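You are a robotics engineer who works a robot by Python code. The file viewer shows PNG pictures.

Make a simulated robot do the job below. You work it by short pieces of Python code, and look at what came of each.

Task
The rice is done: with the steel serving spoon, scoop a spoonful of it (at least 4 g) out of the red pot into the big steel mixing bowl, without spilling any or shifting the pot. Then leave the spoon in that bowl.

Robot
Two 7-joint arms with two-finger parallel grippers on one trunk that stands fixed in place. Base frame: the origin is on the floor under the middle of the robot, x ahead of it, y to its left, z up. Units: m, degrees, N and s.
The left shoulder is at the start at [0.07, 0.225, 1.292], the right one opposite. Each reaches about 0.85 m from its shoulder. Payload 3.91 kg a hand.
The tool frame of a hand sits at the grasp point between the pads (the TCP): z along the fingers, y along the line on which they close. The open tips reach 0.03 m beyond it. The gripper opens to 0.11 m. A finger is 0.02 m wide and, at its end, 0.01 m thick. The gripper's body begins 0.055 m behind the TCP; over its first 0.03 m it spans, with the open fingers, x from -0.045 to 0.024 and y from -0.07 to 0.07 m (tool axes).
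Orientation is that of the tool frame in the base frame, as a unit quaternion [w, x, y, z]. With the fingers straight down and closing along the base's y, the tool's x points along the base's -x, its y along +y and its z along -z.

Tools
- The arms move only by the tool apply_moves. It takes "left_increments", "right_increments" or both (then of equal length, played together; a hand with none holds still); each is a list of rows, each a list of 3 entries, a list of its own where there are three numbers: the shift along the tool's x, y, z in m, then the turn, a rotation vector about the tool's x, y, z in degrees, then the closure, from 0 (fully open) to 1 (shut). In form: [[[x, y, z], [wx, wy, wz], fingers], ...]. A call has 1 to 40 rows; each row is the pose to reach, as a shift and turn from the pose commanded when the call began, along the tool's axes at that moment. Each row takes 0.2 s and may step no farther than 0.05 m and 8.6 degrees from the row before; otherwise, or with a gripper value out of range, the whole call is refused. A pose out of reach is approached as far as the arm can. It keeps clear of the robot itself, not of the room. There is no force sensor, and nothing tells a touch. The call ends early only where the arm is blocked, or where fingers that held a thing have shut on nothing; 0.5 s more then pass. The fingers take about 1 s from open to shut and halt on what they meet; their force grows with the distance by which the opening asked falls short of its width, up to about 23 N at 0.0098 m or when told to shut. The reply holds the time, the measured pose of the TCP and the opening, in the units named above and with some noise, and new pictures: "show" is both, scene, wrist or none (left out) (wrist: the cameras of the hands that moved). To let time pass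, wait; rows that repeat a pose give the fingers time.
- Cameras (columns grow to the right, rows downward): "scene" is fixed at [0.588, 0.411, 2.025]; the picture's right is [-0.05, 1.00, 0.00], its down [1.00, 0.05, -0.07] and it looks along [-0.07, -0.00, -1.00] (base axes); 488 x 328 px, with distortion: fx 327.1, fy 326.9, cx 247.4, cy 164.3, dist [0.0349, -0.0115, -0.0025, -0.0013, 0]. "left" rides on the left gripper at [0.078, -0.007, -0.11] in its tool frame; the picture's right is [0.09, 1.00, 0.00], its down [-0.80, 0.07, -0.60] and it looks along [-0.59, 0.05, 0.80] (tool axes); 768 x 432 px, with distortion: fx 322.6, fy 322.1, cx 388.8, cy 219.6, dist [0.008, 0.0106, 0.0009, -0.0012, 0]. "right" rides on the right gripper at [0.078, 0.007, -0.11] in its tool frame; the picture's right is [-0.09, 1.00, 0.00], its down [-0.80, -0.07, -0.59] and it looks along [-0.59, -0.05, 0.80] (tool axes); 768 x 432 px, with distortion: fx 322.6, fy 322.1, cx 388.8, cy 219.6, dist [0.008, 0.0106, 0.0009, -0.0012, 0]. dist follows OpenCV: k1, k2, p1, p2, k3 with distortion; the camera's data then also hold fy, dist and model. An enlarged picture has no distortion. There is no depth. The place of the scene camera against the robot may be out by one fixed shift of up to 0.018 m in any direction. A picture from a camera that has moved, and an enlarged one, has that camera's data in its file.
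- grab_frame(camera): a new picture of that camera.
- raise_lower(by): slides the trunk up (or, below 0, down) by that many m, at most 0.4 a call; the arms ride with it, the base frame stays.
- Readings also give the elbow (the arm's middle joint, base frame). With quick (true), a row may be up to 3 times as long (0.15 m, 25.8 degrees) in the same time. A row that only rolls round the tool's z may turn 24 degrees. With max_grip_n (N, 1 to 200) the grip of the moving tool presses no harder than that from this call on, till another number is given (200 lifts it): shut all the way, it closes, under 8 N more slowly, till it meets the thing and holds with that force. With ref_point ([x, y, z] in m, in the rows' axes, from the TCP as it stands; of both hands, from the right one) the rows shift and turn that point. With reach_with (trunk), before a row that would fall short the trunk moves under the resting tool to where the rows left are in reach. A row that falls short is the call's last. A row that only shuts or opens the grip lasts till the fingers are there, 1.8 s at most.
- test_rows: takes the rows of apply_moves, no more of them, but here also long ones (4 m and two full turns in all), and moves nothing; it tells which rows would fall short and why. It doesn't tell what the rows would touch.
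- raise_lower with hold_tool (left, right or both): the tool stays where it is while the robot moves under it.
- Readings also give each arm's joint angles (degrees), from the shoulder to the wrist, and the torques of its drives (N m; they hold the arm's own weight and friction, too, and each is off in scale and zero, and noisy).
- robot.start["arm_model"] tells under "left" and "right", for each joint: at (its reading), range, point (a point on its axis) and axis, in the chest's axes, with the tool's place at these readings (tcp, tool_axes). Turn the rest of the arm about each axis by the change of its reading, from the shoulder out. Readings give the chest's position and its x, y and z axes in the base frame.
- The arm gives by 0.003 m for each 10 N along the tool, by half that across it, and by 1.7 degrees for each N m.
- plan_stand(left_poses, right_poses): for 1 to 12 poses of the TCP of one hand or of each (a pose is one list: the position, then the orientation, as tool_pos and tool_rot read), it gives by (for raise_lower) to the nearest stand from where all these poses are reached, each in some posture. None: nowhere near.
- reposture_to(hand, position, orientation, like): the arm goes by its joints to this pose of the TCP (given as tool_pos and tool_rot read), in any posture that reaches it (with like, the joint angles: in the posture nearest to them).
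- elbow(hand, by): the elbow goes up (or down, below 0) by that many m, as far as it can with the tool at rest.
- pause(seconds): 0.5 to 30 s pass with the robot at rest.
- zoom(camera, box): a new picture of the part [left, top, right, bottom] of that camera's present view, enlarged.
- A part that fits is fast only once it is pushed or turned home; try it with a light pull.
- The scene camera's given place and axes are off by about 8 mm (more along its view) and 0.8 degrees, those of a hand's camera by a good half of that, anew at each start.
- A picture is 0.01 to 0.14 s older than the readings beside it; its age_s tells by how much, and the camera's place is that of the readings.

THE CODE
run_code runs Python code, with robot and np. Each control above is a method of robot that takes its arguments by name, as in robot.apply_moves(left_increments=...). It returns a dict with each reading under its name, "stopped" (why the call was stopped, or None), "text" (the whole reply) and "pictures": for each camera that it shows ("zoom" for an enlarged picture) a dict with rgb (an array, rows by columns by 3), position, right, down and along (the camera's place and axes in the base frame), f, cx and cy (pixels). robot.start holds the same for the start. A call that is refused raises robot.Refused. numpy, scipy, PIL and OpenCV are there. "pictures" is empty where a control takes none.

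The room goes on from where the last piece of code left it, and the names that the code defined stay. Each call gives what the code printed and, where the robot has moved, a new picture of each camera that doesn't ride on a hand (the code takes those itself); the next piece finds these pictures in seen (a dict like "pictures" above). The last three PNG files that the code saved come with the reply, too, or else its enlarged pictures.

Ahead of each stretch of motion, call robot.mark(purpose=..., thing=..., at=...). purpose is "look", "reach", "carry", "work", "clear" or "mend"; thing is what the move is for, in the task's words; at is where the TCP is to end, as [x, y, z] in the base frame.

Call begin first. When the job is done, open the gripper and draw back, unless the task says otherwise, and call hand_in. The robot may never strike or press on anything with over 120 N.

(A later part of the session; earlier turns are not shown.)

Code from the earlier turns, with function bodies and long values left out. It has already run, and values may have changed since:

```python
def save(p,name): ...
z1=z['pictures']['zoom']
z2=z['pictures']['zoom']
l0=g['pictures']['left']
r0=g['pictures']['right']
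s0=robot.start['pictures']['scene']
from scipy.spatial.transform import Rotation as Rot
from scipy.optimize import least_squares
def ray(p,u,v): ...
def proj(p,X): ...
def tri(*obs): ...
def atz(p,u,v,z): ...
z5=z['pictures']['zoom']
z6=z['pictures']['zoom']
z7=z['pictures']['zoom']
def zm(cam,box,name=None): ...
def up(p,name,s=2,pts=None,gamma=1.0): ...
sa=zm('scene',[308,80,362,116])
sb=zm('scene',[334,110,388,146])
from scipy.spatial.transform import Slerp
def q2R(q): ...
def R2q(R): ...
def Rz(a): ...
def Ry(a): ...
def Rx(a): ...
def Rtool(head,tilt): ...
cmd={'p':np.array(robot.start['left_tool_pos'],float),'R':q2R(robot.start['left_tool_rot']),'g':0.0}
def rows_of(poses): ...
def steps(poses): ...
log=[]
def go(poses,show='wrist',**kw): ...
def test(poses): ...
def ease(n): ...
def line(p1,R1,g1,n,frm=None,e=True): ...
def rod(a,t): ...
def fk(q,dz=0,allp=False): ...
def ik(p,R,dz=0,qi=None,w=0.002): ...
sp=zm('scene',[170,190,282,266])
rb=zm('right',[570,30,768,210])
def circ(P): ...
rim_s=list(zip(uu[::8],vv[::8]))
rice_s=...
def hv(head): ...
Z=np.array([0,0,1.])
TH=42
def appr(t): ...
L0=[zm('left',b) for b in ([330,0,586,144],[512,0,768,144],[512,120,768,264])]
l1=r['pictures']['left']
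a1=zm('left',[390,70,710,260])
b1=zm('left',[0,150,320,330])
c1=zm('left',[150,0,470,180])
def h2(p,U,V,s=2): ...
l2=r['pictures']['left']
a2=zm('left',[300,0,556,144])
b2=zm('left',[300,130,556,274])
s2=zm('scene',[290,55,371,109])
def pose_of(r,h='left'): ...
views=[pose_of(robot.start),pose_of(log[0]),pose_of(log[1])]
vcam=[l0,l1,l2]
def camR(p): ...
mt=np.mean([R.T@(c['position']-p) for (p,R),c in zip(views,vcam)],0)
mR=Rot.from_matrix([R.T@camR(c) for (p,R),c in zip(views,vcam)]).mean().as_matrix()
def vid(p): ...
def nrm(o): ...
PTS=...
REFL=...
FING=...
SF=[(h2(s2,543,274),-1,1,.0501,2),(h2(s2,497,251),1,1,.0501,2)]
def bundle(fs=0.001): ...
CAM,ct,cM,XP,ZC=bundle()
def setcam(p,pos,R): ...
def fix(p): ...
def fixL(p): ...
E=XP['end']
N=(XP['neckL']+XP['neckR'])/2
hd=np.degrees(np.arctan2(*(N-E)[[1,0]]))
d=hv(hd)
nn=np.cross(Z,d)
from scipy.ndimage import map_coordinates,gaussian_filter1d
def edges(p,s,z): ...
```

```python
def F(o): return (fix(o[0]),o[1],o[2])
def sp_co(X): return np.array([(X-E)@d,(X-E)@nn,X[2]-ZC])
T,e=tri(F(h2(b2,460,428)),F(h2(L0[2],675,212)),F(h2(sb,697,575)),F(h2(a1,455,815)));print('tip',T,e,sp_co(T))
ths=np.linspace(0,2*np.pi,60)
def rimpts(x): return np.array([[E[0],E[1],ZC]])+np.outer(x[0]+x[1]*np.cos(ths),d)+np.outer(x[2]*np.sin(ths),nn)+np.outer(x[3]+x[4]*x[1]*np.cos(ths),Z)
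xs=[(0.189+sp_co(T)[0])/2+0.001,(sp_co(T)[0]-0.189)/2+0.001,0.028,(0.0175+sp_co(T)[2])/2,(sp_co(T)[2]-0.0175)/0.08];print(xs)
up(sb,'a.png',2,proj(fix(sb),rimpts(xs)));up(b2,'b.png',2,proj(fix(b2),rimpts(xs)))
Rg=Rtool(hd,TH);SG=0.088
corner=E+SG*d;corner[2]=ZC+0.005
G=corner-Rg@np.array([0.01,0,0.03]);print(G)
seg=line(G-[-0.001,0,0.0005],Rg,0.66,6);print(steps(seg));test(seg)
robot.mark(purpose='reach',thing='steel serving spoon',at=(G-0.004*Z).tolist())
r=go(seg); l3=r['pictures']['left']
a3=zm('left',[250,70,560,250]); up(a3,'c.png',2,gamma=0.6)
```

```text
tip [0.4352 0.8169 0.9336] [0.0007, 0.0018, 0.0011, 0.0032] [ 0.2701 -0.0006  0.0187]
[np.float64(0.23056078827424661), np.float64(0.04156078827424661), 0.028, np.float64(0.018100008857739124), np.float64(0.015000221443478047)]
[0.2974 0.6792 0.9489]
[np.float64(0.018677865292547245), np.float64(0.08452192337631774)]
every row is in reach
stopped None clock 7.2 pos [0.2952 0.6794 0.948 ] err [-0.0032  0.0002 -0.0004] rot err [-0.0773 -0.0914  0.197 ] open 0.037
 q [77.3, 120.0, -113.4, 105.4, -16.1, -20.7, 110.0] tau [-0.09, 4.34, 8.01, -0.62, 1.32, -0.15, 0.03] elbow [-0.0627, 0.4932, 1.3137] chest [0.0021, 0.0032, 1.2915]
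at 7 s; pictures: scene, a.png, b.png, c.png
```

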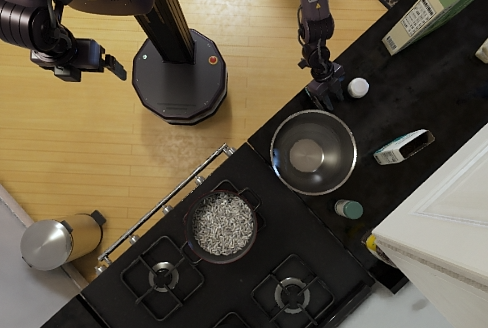

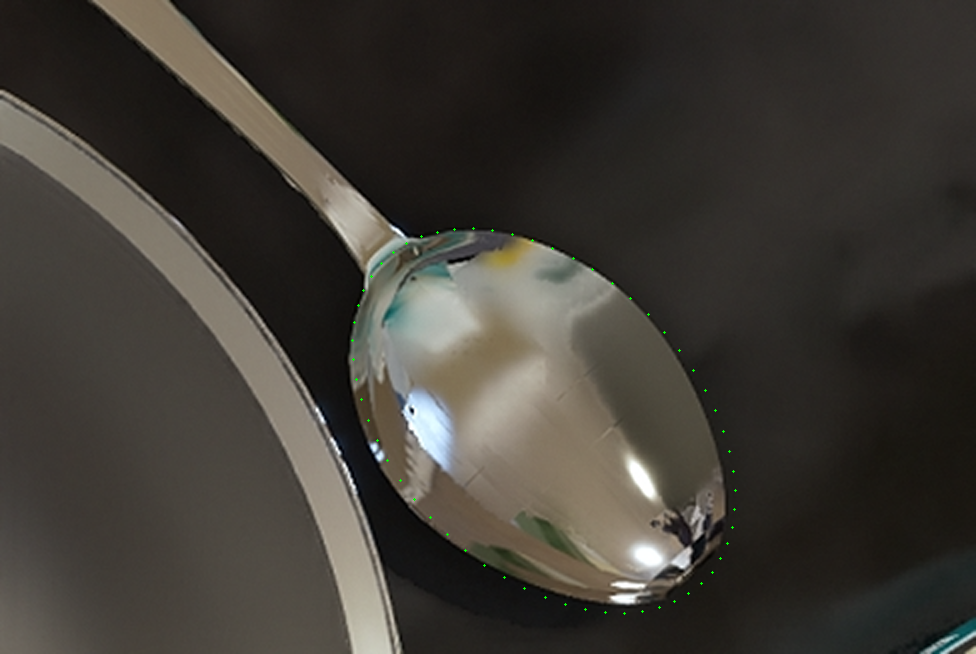

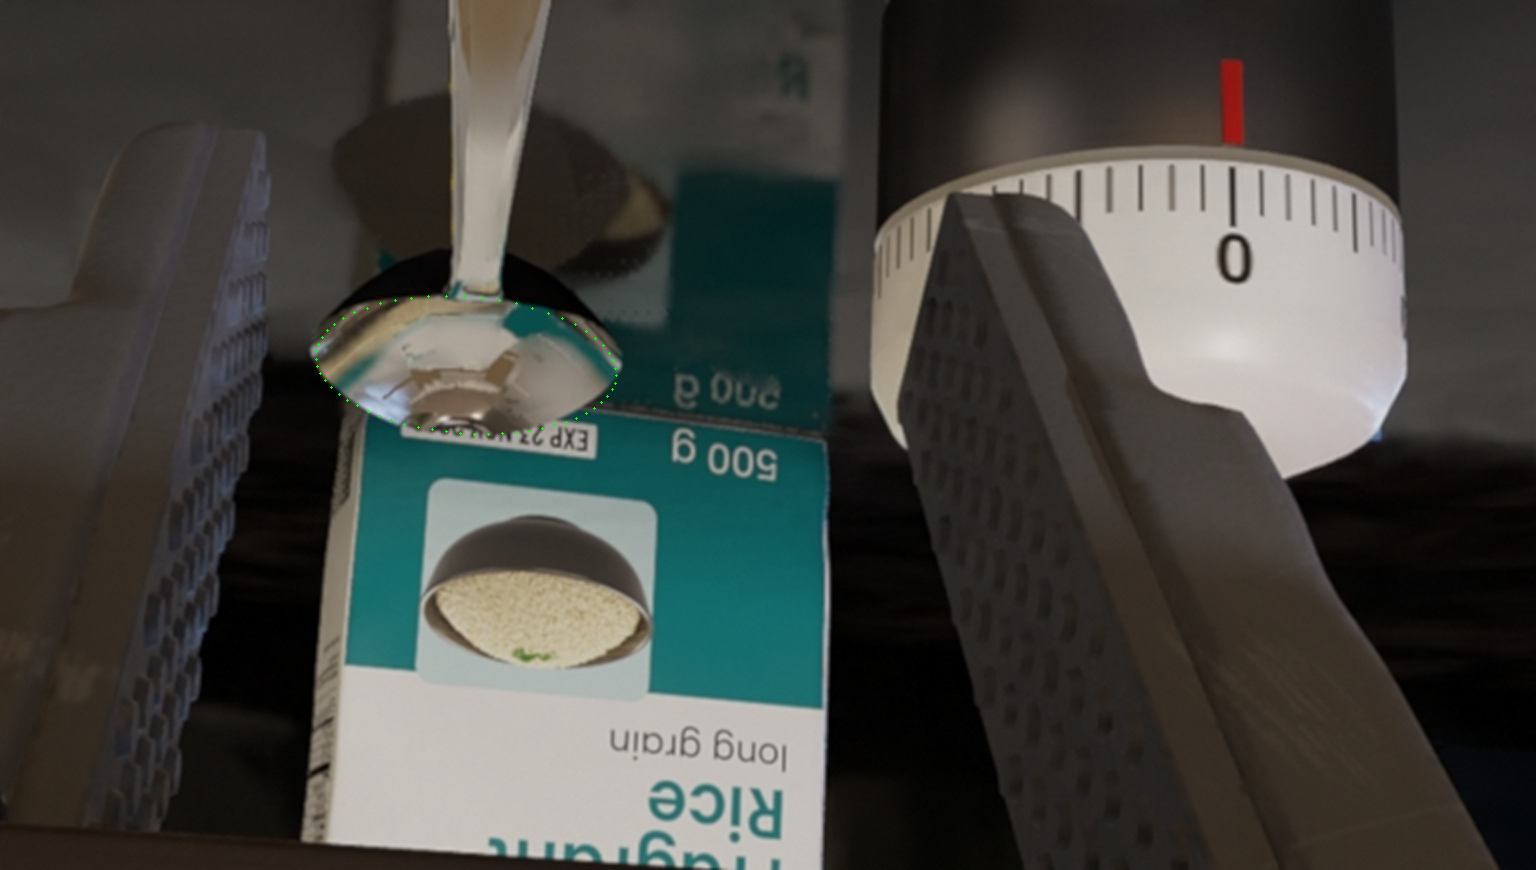

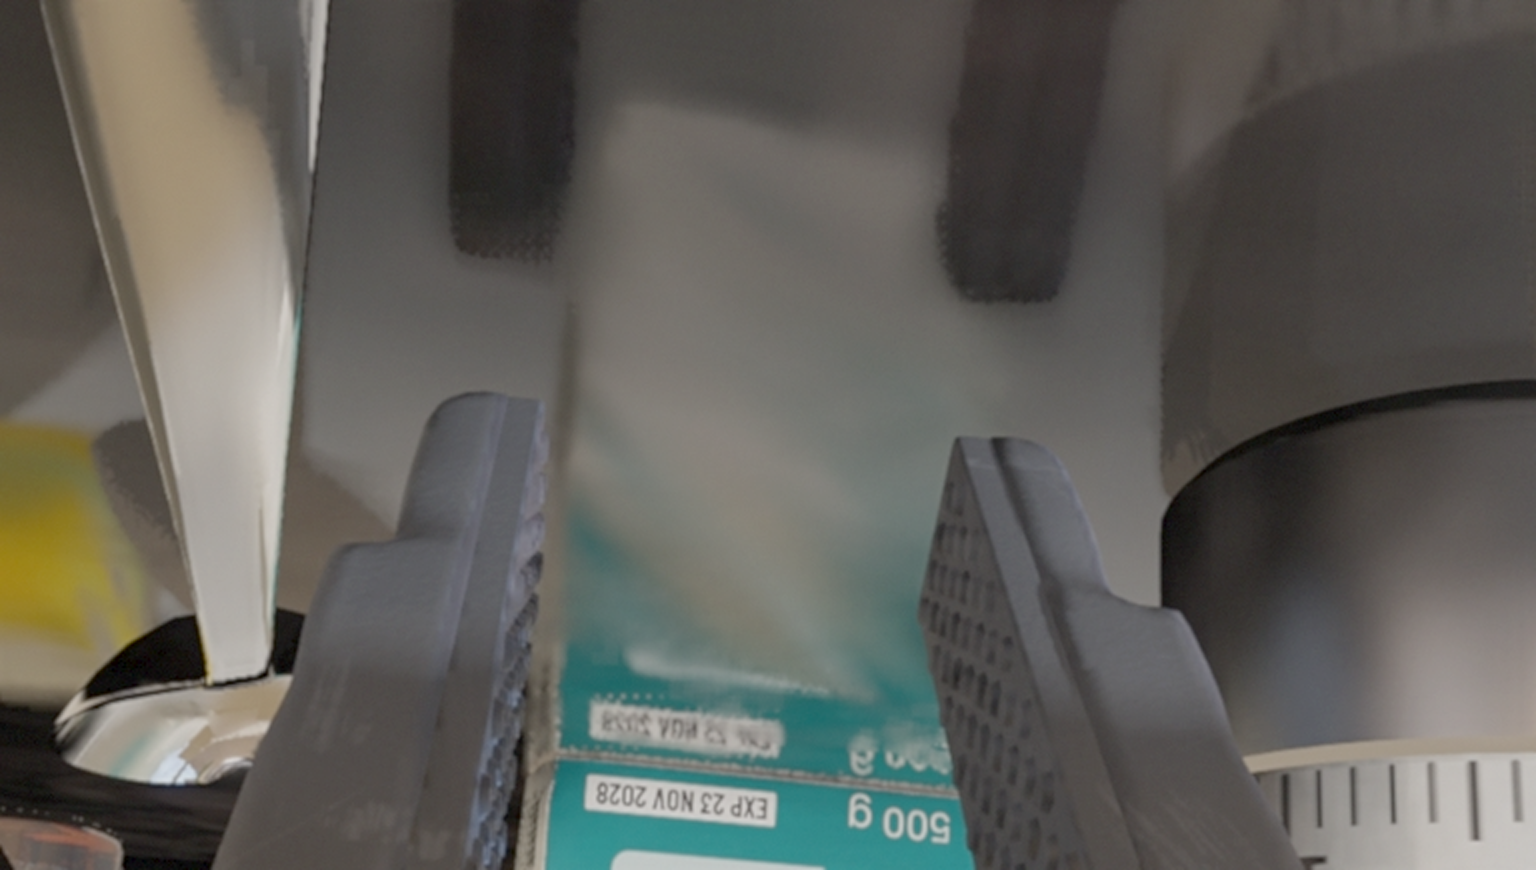

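```python
l3b=robot.grab_frame(camera='left')['pictures']['left']; up(l3b,'a.png',2,gamma=0.6)
s3=zm('scene',[265,65,405,200]); up(s3,'b.png',2,gamma=0.6)
up(l3,'c.png',1,gamma=0.6)
print(log[-1]['text'])
```

```text
clock: 7.2
left_tool_pos: [0.2952, 0.6794, 0.948]
left_tool_rot: [0.331, -0.357, 0.862, 0.139]
left_opening: 0.037
left_joint angles: [77.3, 120.0, -113.4, 105.4, -16.1, -20.7, 110.0]
left_joint torques: [-0.09, 4.34, 8.01, -0.62, 1.32, -0.15, 0.03]
left_elbow: [-0.0627, 0.4932, 1.3137]
right_tool_pos: [0.3688, 0.0695, 1.3484]
right_tool_rot: [-0.001, 0.0, 1.0, -0.001]
right_opening: 0.1102
right_joint angles: [155.4, -3.6, -108.3, 80.9, -83.8, 67.8, 166.9]
right_joint torques: [10.3, 8.75, 3.22, -6.66, 0.0, 0.16, 0.03]
right_elbow: [0.1998, -0.1876, 1.5604]
left joints allow a turn about the tool's z of: [310.0, -100.0]
trunk travel left (down, up): [-0.787, 0.153]
chest position: [0.0021, 0.0032, 1.2915]
chest axes: [[1.0, 0.0, -0.002], [0.0, 1.0, -0.0029], [0.002, 0.0029, 1.0]]
at 7 s; pictures: a.png, b.png, c.png
```

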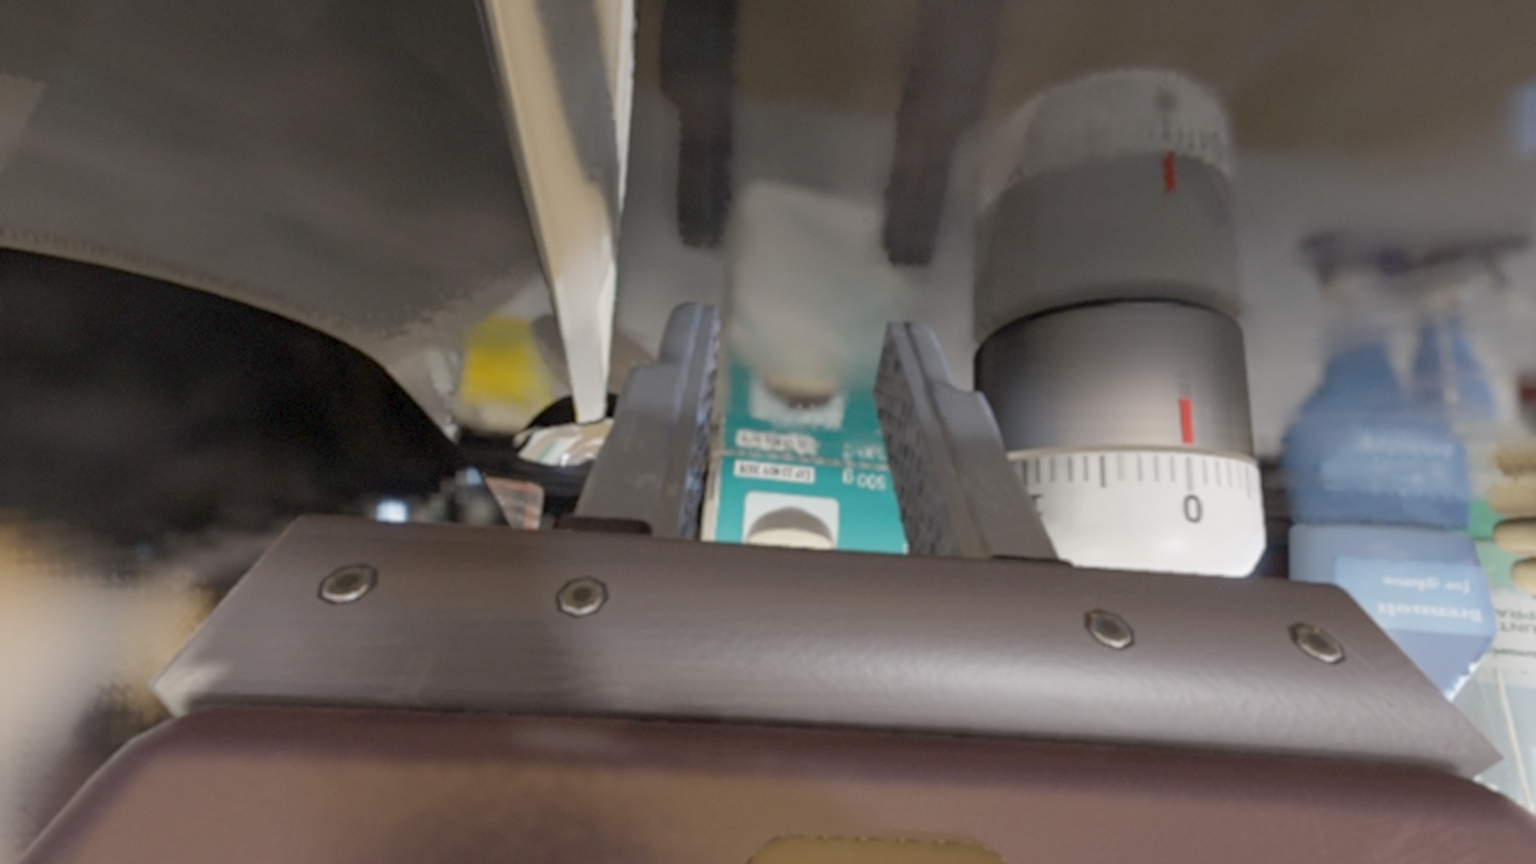

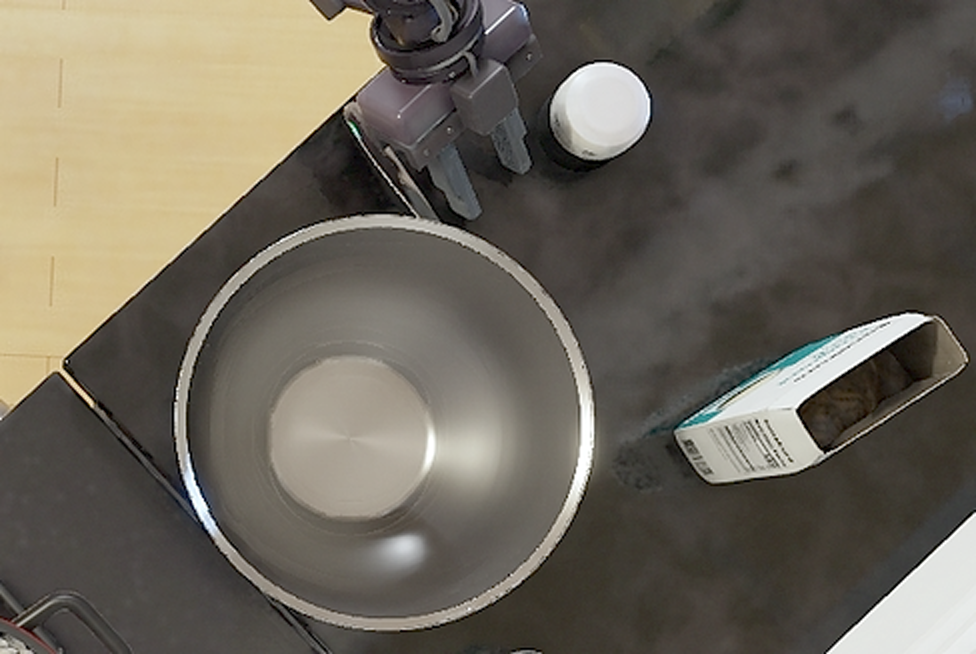

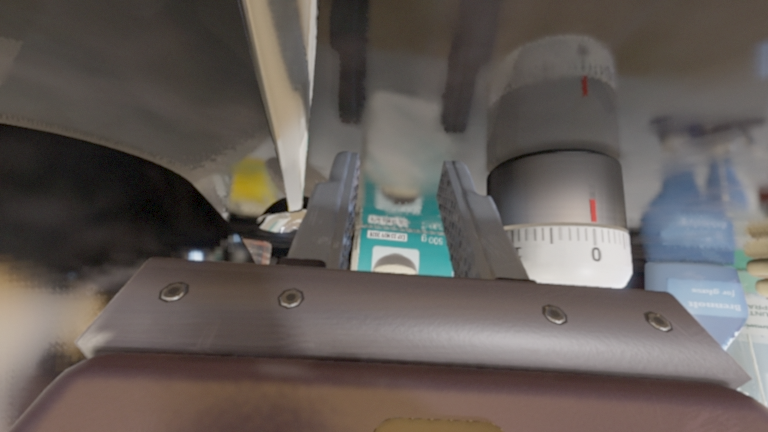

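```python
views.append(pose_of(log[2]));vcam.append(l3)
PTS['red'][0].append(h2(l3b,1186,399));PTS['zero'][0].append(h2(l3b,1192,509))
for n,uv in dict(lab1=(587,774),lab2=(777,792),lab3=(775,828),lab4=(584,811),g=(860,815)).items(): PTS[n][0].append(h2(a3,*uv))
PTS['t5'][0].append(h2(a3,1477,841))
REFL+= [('red',h2(l3b,1170,191)),('g',h2(a3,862,755))]
FING+=[(h2(a3,957,437),1,1,.0372),(h2(a3,918,610),-1,1,.0372),(h2(a3,543,400),1,-1,.0372)]
CAM,ct,cM,XP,ZC=bundle()
E=XP['end'];N=(XP['neckL']+XP['neckR'])/2;print(E,N)
p3,R3=views[3]
for (U,V),(U2,V2),sy in (((505,395),(510,258),-1),((1000,437),(1005,301),1)):
    c=p3+R3@np.array([0.0095,sy*0.023,0.0292]);o,dd=ray(*F(h2(a3,U,V)));o,d2=ray(*F(h2(a3,U2,V2)))
    L=np.linalg.norm((c-o)[:2]);za=o[2]+dd[2]*L/np.linalg.norm(dd[:2]);zb=o[2]+d2[2]*L/np.linalg.norm(d2[:2]);print('corner z',c[2],za,'mirror',(za+zb)/2,'gap',(za-zb)/2)
s3b=zm('scene',[295,78,349,114]);up(s3b,'a.png',2,gamma=0.6)
N2=(atz(*F(h2(a3,207,685)),N[2])+atz(*F(h2(a3,268,683)),N[2]))/2;E2=atz(*F(h2(s3,348,104)),E[2]);print(E2,N2,np.linalg.norm(N2-E2),np.linalg.norm(N-E))
rimS=[h2(s3,*p) for p in [(174,420),(190,340),(250,259),(380,213),(500,246),(570,325),(594,420),(560,535),(480,607),(385,631),(280,604),(200,523)]]
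rimL=[(z5,u,v) for u,v in [(154,250),(180,168),(260,88),(420,35),(540,68),(611,185),(350,408),(230,382),(175,325)]]+[h2(a1,0,679),h2(a1,150,748),h2(a1,270,865)]+[h2(l2,0,265,1),h2(l2,130,271,1)]
def ff(x,obs): return [np.linalg.norm(atz(*F(o),x[2])[:2]-x[:2])-x[3] for o in obs]
s=least_squares(ff,[0.48,0.6,1.02,0.13],args=(rimS+rimL[:-2],));print('bowl',s.x,s.fun);BR=s.x
obs=[(sp,u,v) for u,v in rim_s[::6]]+[h2(b1,*p) for p in [(0,514),(150,522),(300,550),(450,592),(585,640),(0,740),(150,800),(390,862)]]
s=least_squares(ff,[0.71,0.34,1.04,0.107],args=(obs,));print('pot',s.x,s.fun);PR=s.x
obs=[(sp,u,v) for u,v in rice_s]+[h2(b1,*p) for p in [(160,538),(225,578),(285,612),(370,642),(480,680),(545,693)]]
s=least_squares(ff,[0.71,0.34,0.98,0.1],args=(obs,));print('rice',s.x,s.fun)
```

```text
cost 24.677110943429568 315 mount [-0.0054 -0.0038  0.0058] [ 0.2271  0.1876 -0.4442] scene [ 0.0129 -0.001   0.0017] [-0.2786 -0.2003  0.1374] counter 0.9137561171888473 0.0011192370780991898 fing [-0.0005  0.0008 -0.0009]
[0.2442 0.6257 0.9167] [0.3771 0.7595 0.9317]
corner z 0.9198874874796747 0.9199109453196279 mirror 0.9130571043682059 gap 0.006853840951422052
corner z 0.9200394744715447 0.9199317702569357 mirror 0.9130061699134471 gap 0.006925600343488658
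[0.2506 0.5921 0.9167] [0.4062 0.7014 0.9317] 0.1907482775573833 0.18914638712712217
bowl [0.4884 0.6015 1.0377 0.1304] [ 0.0009  0.0007  0.0008  0.0003  0.0018  0.0006 -0.     -0.0009 -0.0007
  0.0008  0.0019  0.0018 -0.0004 -0.0008 -0.0018 -0.0003 -0.0011  0.0003
 -0.0011 -0.0003 -0.0023 -0.0003 -0.0002  0.0002]
pot [0.7238 0.3327 1.0465 0.108 ] [-0.0001 -0.0008 -0.0015 -0.0004 -0.0011 -0.0007 -0.0003 -0.0015 -0.0006
 -0.0014 -0.0013 -0.0001 -0.0005 -0.0012 -0.0008 -0.0005 -0.0005 -0.001
 -0.001  -0.0009 -0.0016 -0.     -0.     -0.0007 -0.     -0.0013 -0.0007
 -0.0012 -0.0003  0.     -0.0001 -0.0001 -0.0007 -0.0006 -0.0004 -0.
  0.0008  0.0022  0.0025  0.0029  0.0051  0.0044  0.0039  0.0019]
rice [0.7242 0.3338 0.9868 0.0975] [-0.0004 -0.0004 -0.0004  0.0003 -0.0005  0.0003  0.0007  0.0001  0.0002
  0.0001 -0.0006 -0.0001 -0.0003  0.0006  0.0002 -0.0005  0.0005  0.0009
 -0.0002  0.0017 -0.0024  0.0008 -0.0005]
at 7 s; pictures: a.png
```

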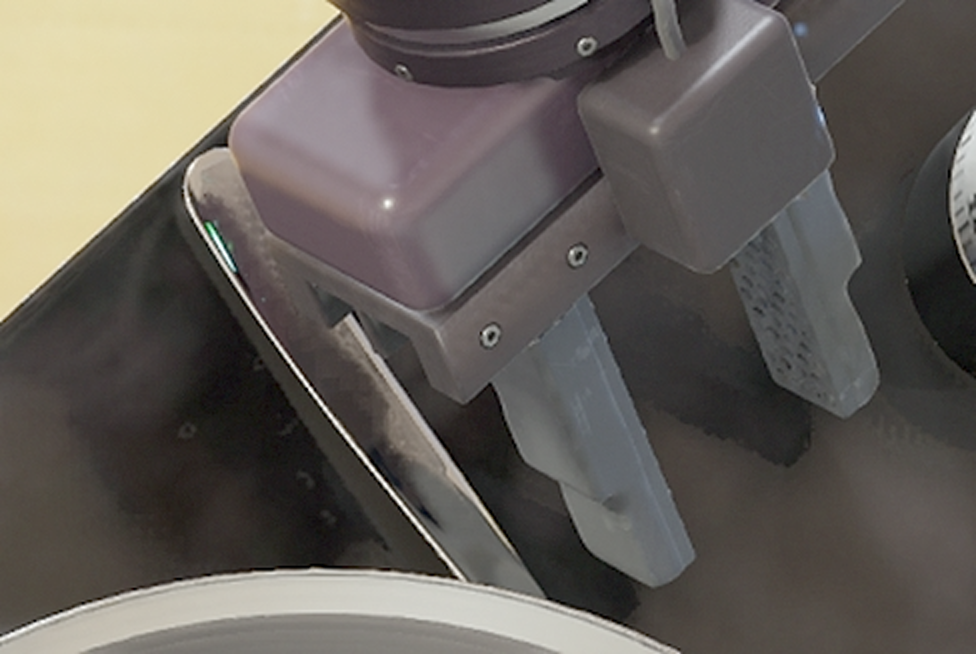

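```python
E2=atz(*F(h2(s3b,199,152)),E[2]);hd2=np.degrees(np.arctan2(*(N2-E2)[[1,0]]));print(E2,hd2,np.linalg.norm(N2-E2))
d2=hv(hd2);n2=np.cross(Z,d2)
prof=np.array([[0,.0025,.008],[.01,.0025,.0176],[.04,.003,.0168],[.06,.005,.016],[.08,.0085,.014],[.1,.012,.0117],[.12,.0155,.0098],[.15,.020,.0084],[.17,.021,.0078],[.189,.0185,.0105]])
hp=np.array([[E2[0],E2[1],0.913]+s*d2+h*Z+sg*w/2*n2 for s,h,w in prof for sg in (-1,1)])
up(l3b,'a.png',2,proj(fix(l3b),hp),gamma=0.6)
Rg=Rtool(hd2,TH);corner=E2+0.088*d2
G=corner-Rg@np.array([0.01,0,0.03]);G[2]=p3[2]-0.005
off=cmd['p']-p3;print(G,off)
body=np.array([[x,y,z] for x in (-0.03,0.024) for y in (-0.07,0.07) for z in (-0.055,-0.085,-0.11)])
W=body@Rg.T+G;print(np.c_[np.linalg.norm(W[:,:2]-BR[:2],axis=1),W[:,2]][:3])
pa=cmd['p'].copy();pb=G+off*[0.7,1,1];sl=Slerp([0,1],Rot.from_matrix([cmd['R'],Rg]))
seg=[(pa+(pb-pa)*t+h*Z,sl(t).as_matrix(),0.66) for t,h in [(0,0.008),(0.04,0.02),(0.25,0.028),(0.6,0.03),(0.9,0.027),(1,0.017),(1,0.006),(1,0)]]
print(steps(seg));test(seg)
robot.mark(purpose='mend',thing='steel serving spoon',at=G.tolist())
r=go(seg); l4=r['pictures']['left']
a4=zm('left',[250,70,560,250]); up(a4,'c.png',2,gamma=0.6)
```

```text
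[0.25   0.5923 0.9167] 34.924557489732116 0.19120004763202164
[0.3117 0.6354 0.943 ] [ 0.0032 -0.0002  0.0004]
[[0.1518 1.0039]
 [0.1705 1.0262]
 [0.1863 1.0448]]
[np.float64(0.016331963899065514), np.float64(3.582923110554224)]
every row is in reach
stopped None clock 9.3 pos [0.3113 0.6331 0.944 ] err [-0.0027 -0.0021  0.0006] rot err [-0.1134 -0.1876  0.0402] open 0.037
 q [74.9, 119.9, -114.4, 110.0, -10.9, -18.2, 103.1] tau [0.19, 5.05, 7.93, -0.06, 1.2, -0.08, 0.09] elbow [-0.0603, 0.4924, 1.3177] chest [0.0021, 0.003, 1.2915]
at 9 s; pictures: scene, a.png, c.png
```

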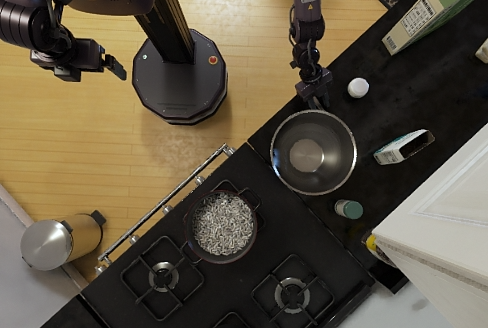

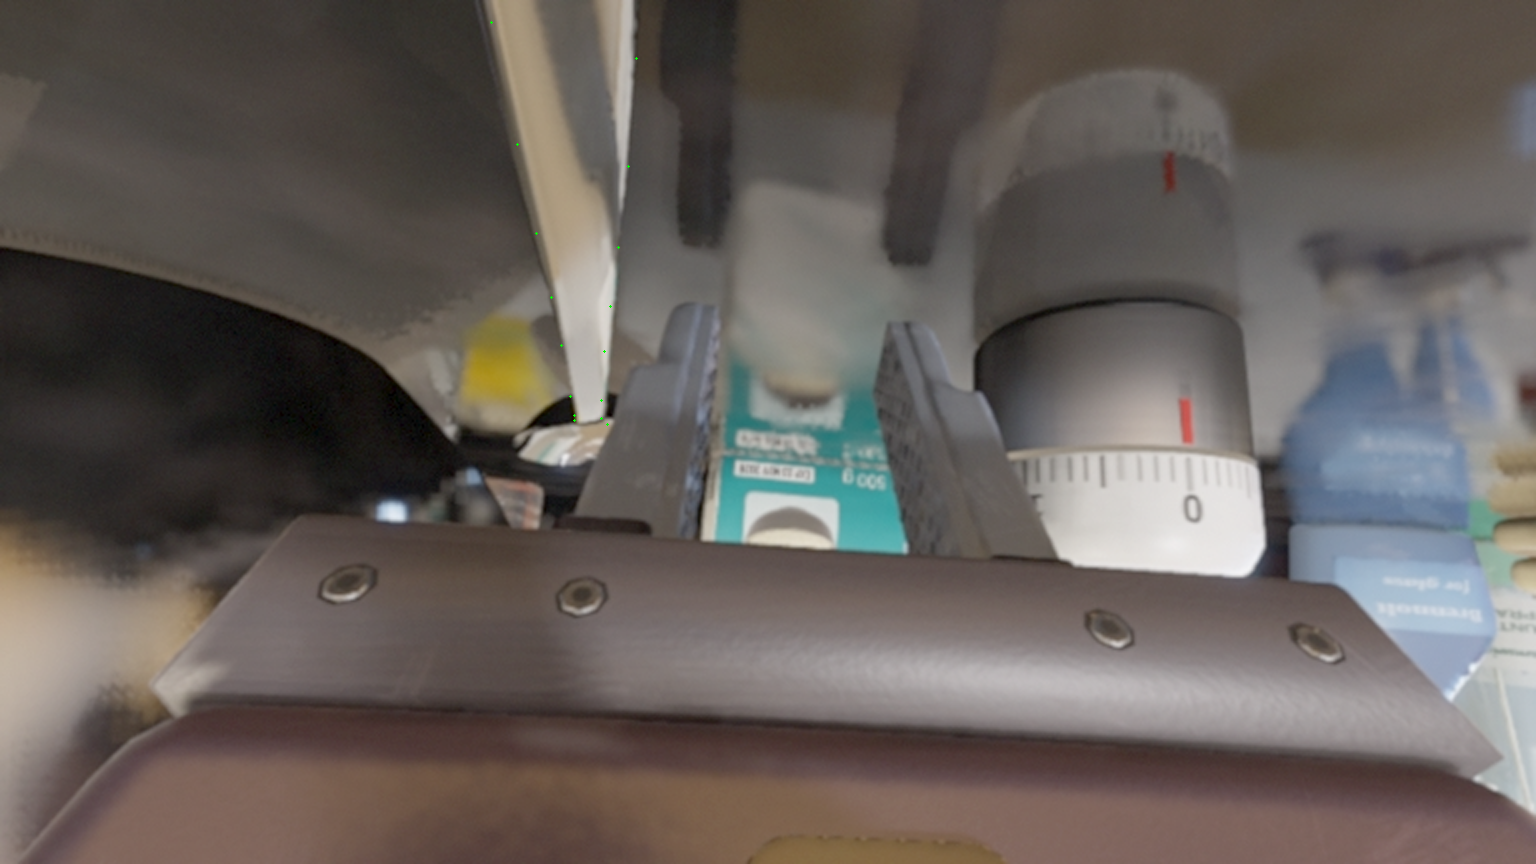

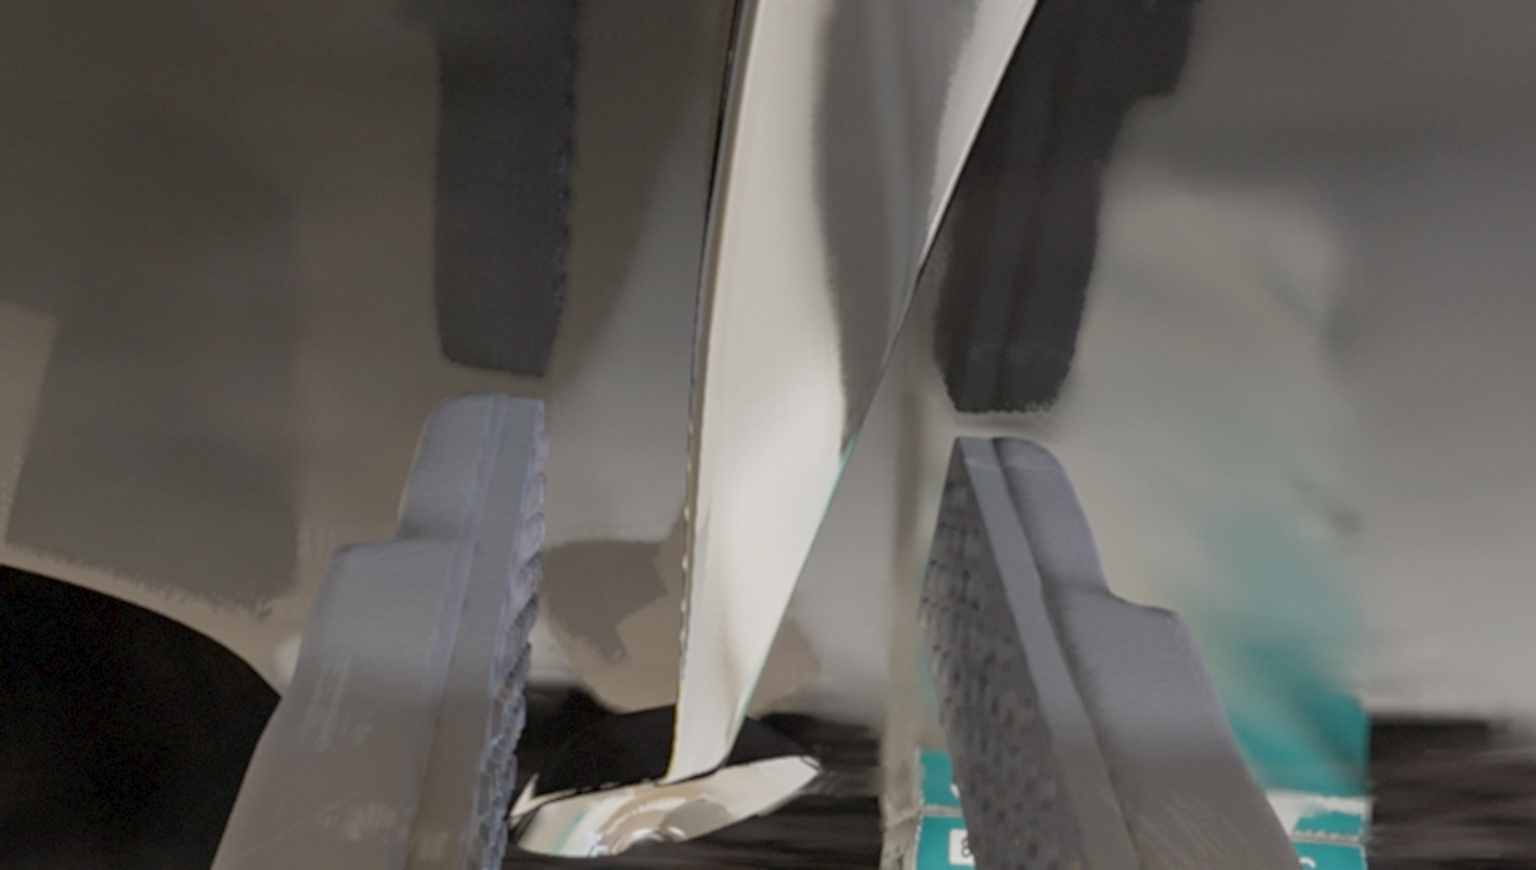

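```python
a4b=zm('left',[325,190,453,262]); 
ths=np.linspace(0,2*np.pi,48,endpoint=False)
RIM=np.c_[0.2298+0.0405*np.cos(ths),0.0282*np.sin(ths)*(1-0.07*np.cos(ths)),0.0185+0.0006*np.cos(ths)]
HND=np.array([[s,sg*w/2,h] for s,h,w in prof for sg in (-1,1)])
def spoon_pts(o,R,P=None): return (np.r_[RIM,HND] if P is None else P)@R.T+o
o=np.array([E2[0],E2[1],0.913])
up(a4b,'a.png',2,proj(fixL(a4b),spoon_pts(o,Rz(hd2))),gamma=0.5)
s4=zm('scene',[290,70,344,116]);up(s4,'b.png',2,proj(fix(s4),spoon_pts(o,Rz(hd2))),gamma=0.6)
up(l4,'c.png',2,proj(fixL(l4),spoon_pts(o,Rz(hd2))),gamma=0.6)
```

```text
at 9 s; pictures: a.png, b.png, c.png
```

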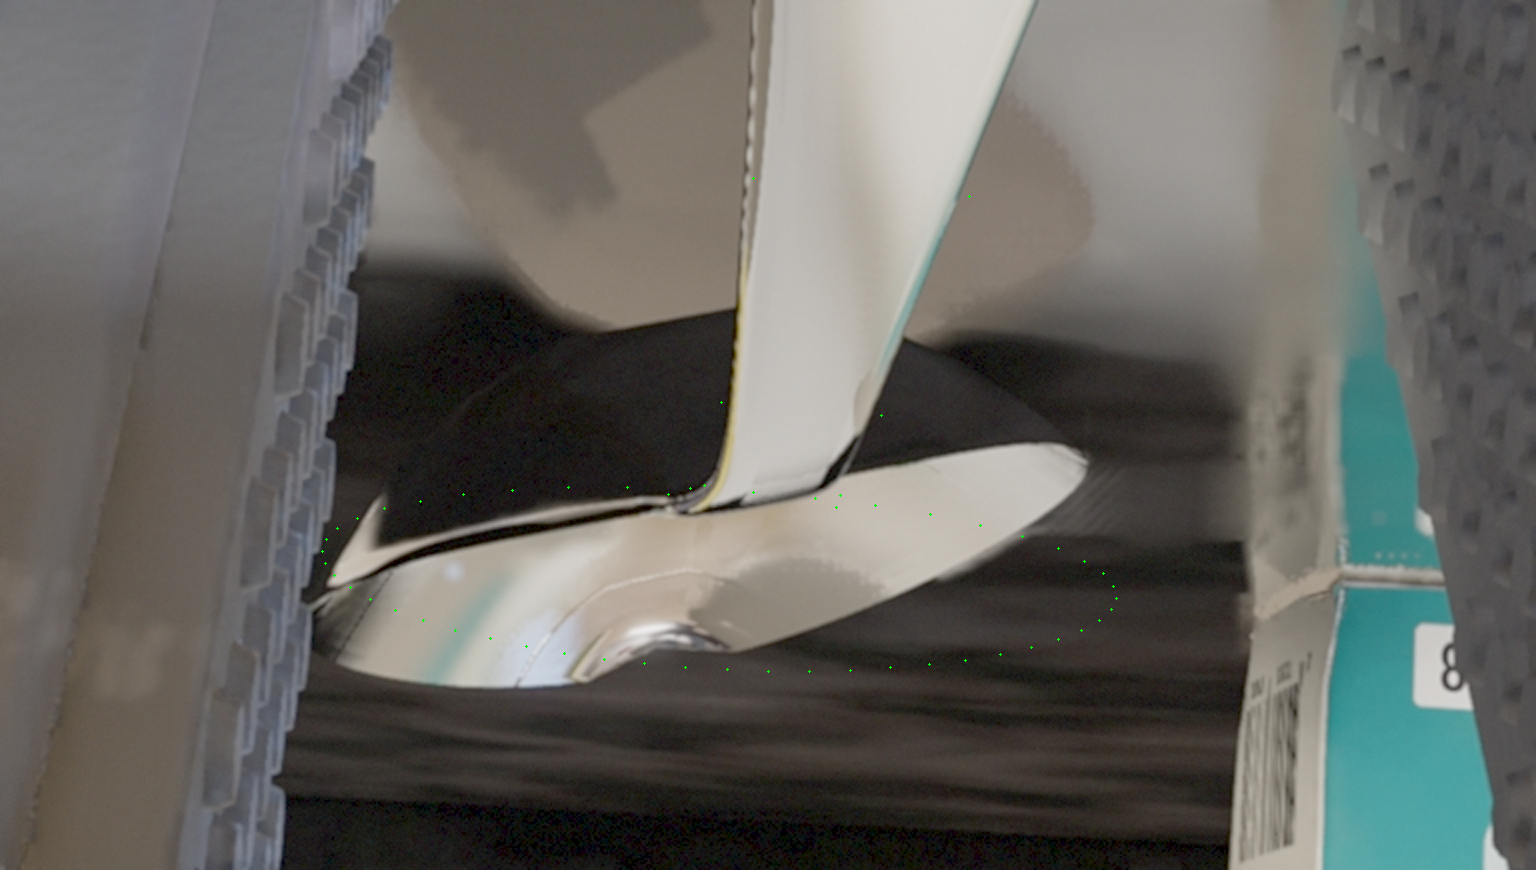

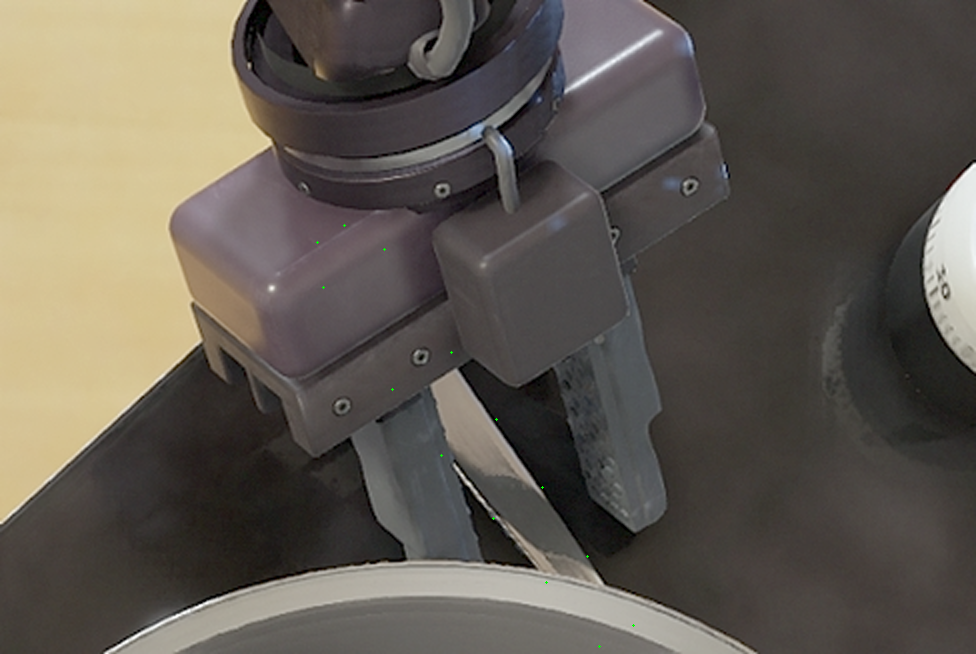

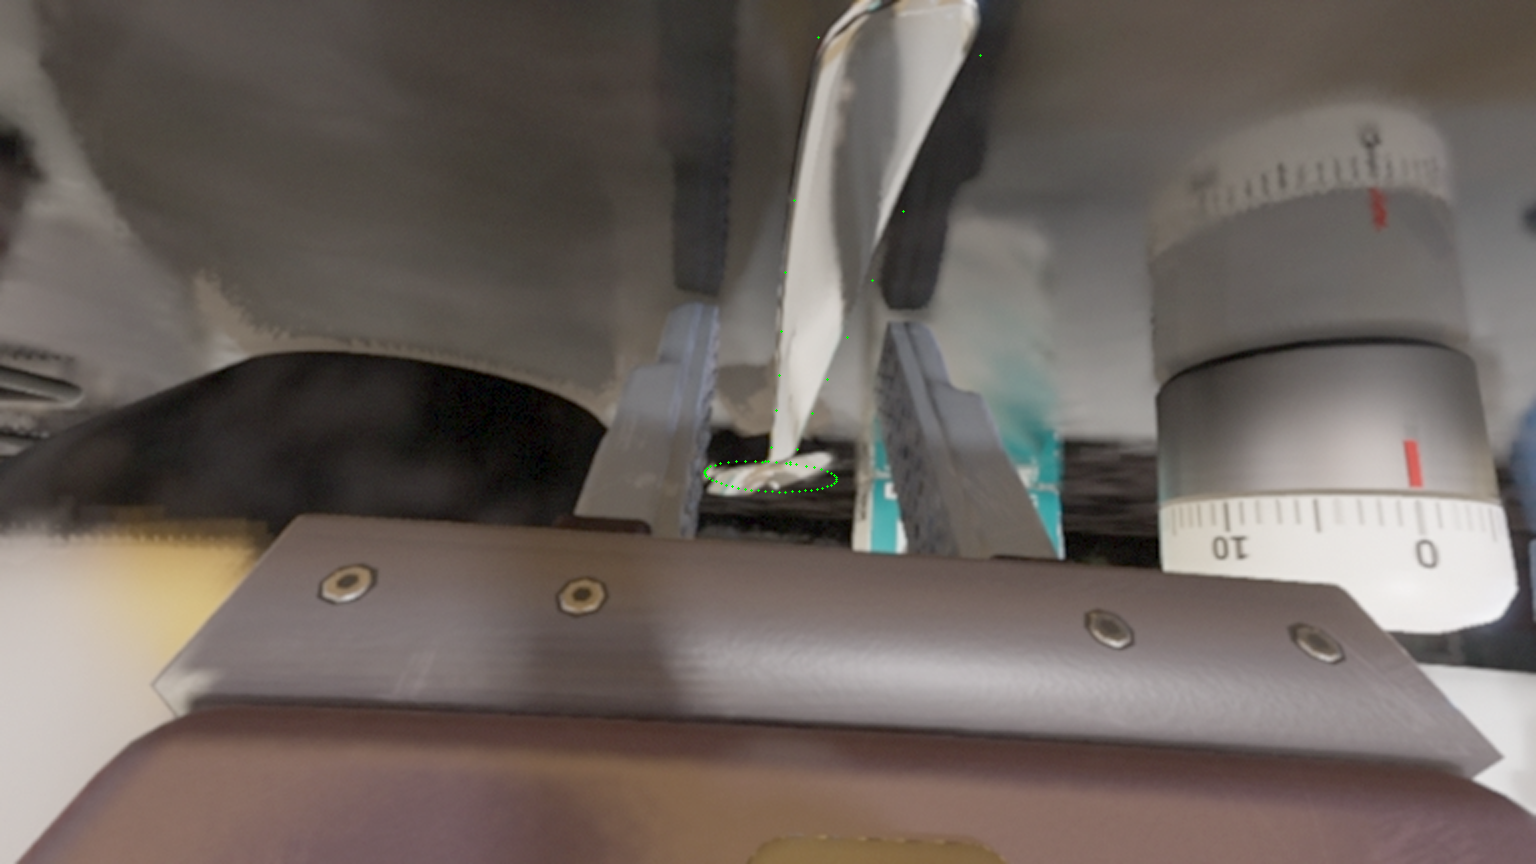

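```python
robot.mark(purpose='reach',thing='steel serving spoon',at=G.tolist())
r=go([(cmd['p'],cmd['R'],1.0)]); l5=r['pictures']['left']
a5=zm('left',[290,130,500,250]); up(a5,'a.png',2,proj(fixL(a5),spoon_pts(o,Rz(hd2))),gamma=0.5)
up(l5,'c.png',2,proj(fixL(l5),spoon_pts(o,Rz(hd2))),gamma=0.6)
```

```text
stopped None clock 10.2 pos [0.3096 0.6344 0.9449] err [-0.0044 -0.0008  0.0015] rot err [-0.0505 -0.1432 -0.101 ] open 0.0132
 q [74.9, 120.0, -114.3, 110.0, -11.0, -18.0, 103.0] tau [0.3, 4.24, 7.52, -0.05, 1.28, -0.14, 0.06] elbow [-0.0652, 0.4921, 1.3217] chest [0.0021, 0.0031, 1.2915]
at 10 s; pictures: scene, a.png, c.png
```

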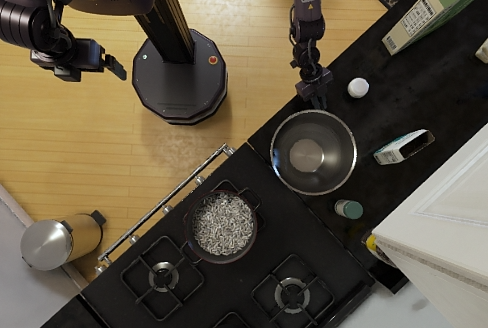

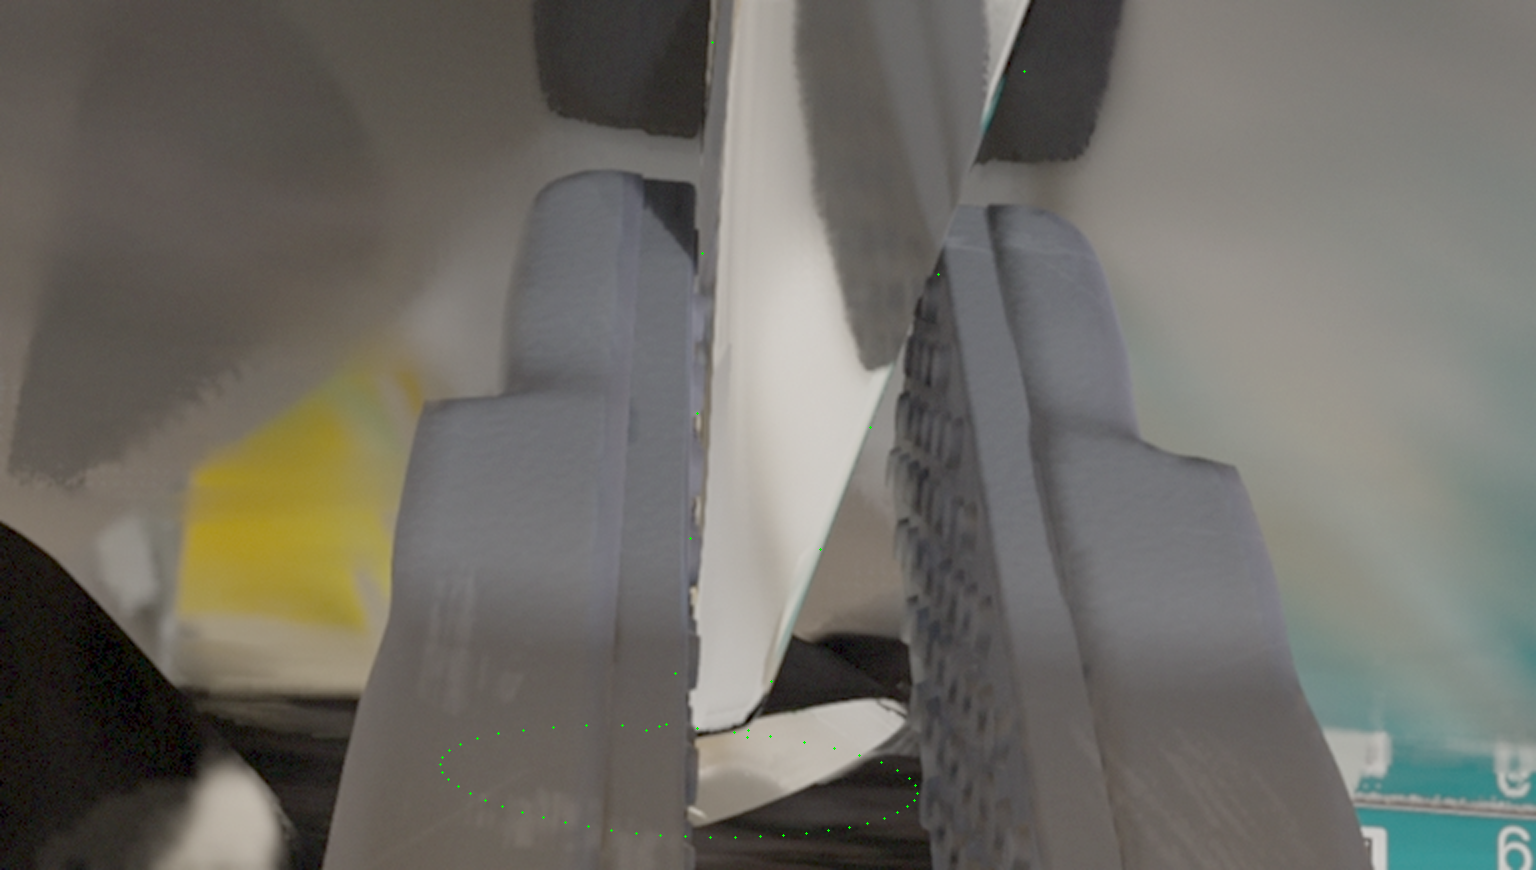

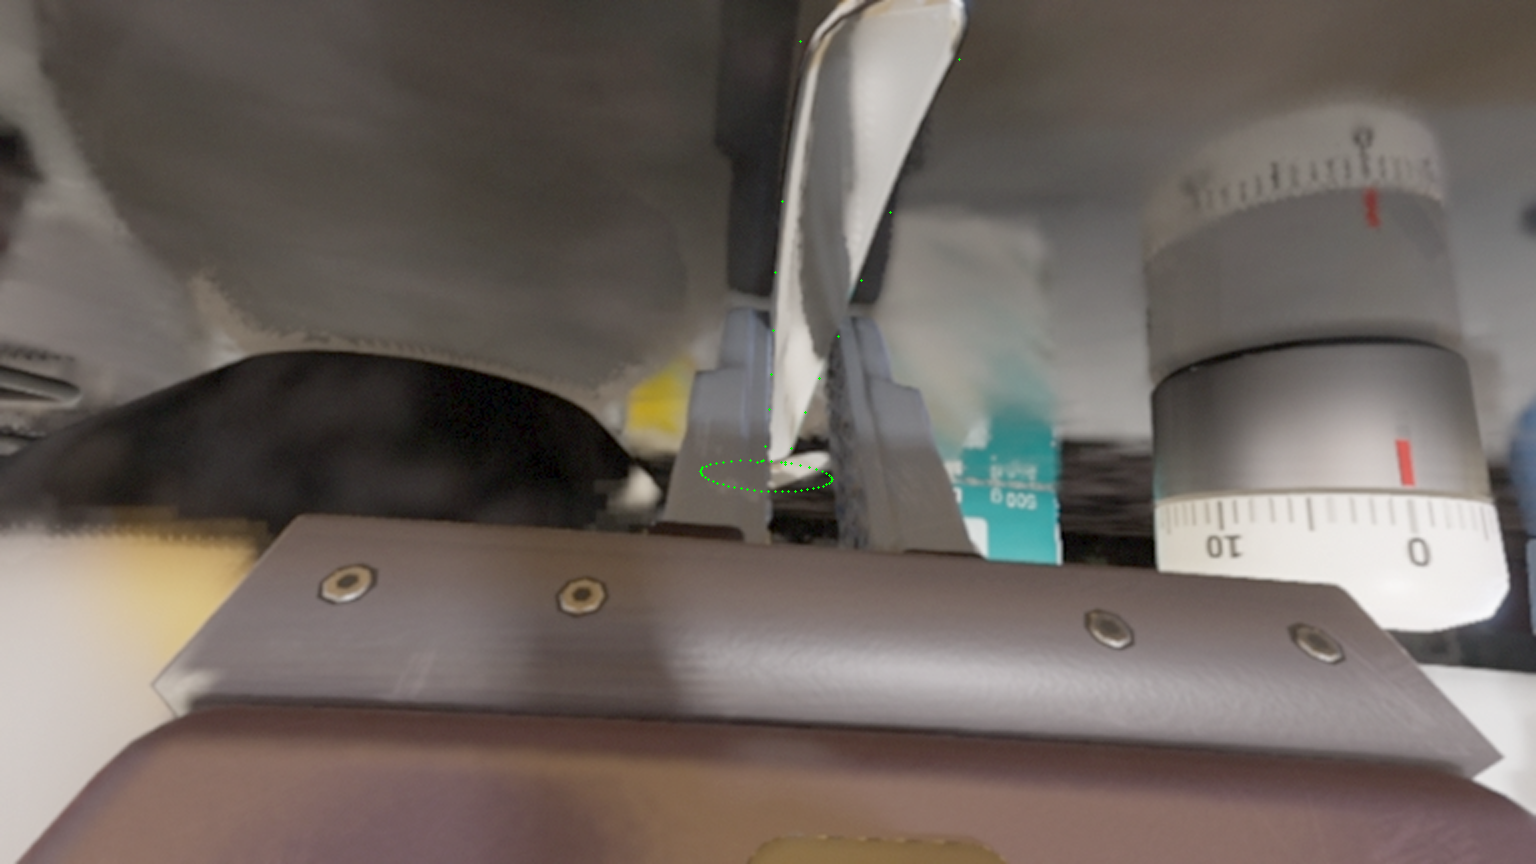

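```python
pa=cmd['p'].copy();sh=np.array([-0.024,0.008,0])
seg=[(pa+sh*t+h*Z,Rtool(hd2+14*t,TH),1.0) for t,h in [(0.12,0.002),(0.35,0.005),(0.6,0.01),(0.82,0.019),(0.95,0.032),(1,0.045)]]
print(steps(seg));test(seg)
robot.mark(purpose='carry',thing='steel serving spoon',at=seg[-1][0].tolist())
r=go(seg); l6=r['pictures']['left']
# spoon frame in the tool frame, as gripped
pg,Rgm=pose_of(log[-2]);pg=np.array([0.3102,0.6346,0.9435])
Rs=Rz(hd2)@Rx(-17);os_=o+np.array([0,0,0.012])-Rs@np.array([0,0,0.012])
So,SR=Rgm.T@(os_-pg),Rgm.T@Rs
def tool_from_cam(p):
    Rt=camR(p)@mR.T;return p['position']-Rt@mt,Rt
def held(p,R,P=None): return spoon_pts(p+R@So,R@SR,P)
W=held(*tool_from_cam(l6))
a6=zm('left',[290,130,500,250]); up(a6,'a.png',2,proj(fixL(a6),W),gamma=0.5)
up(l6,'c.png',2,proj(fixL(l6),W),gamma=0.6)
s6=zm('scene',[305,85,386,139]);up(s6,'b.png',2,proj(fix(s6),W),gamma=0.6)
```

```text
[np.float64(0.013409548836556748), np.float64(3.499999999999996)]
every row is in reach
stopped None clock 12.6 pos [0.2888 0.6403 0.9881] err [-0.0012 -0.0029 -0.0003] rot err [ 0.0844 -0.2207  0.1566] open 0.002
 q [77.2, 126.4, -106.2, 117.0, -25.5, -27.9, 116.1] tau [0.05, 3.58, 8.66, -0.41, 1.35, -0.35, 0.05] elbow [-0.0886, 0.4756, 1.3217] chest [0.002, 0.0031, 1.2913]
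at 13 s; pictures: scene, a.png, c.png, b.png
```

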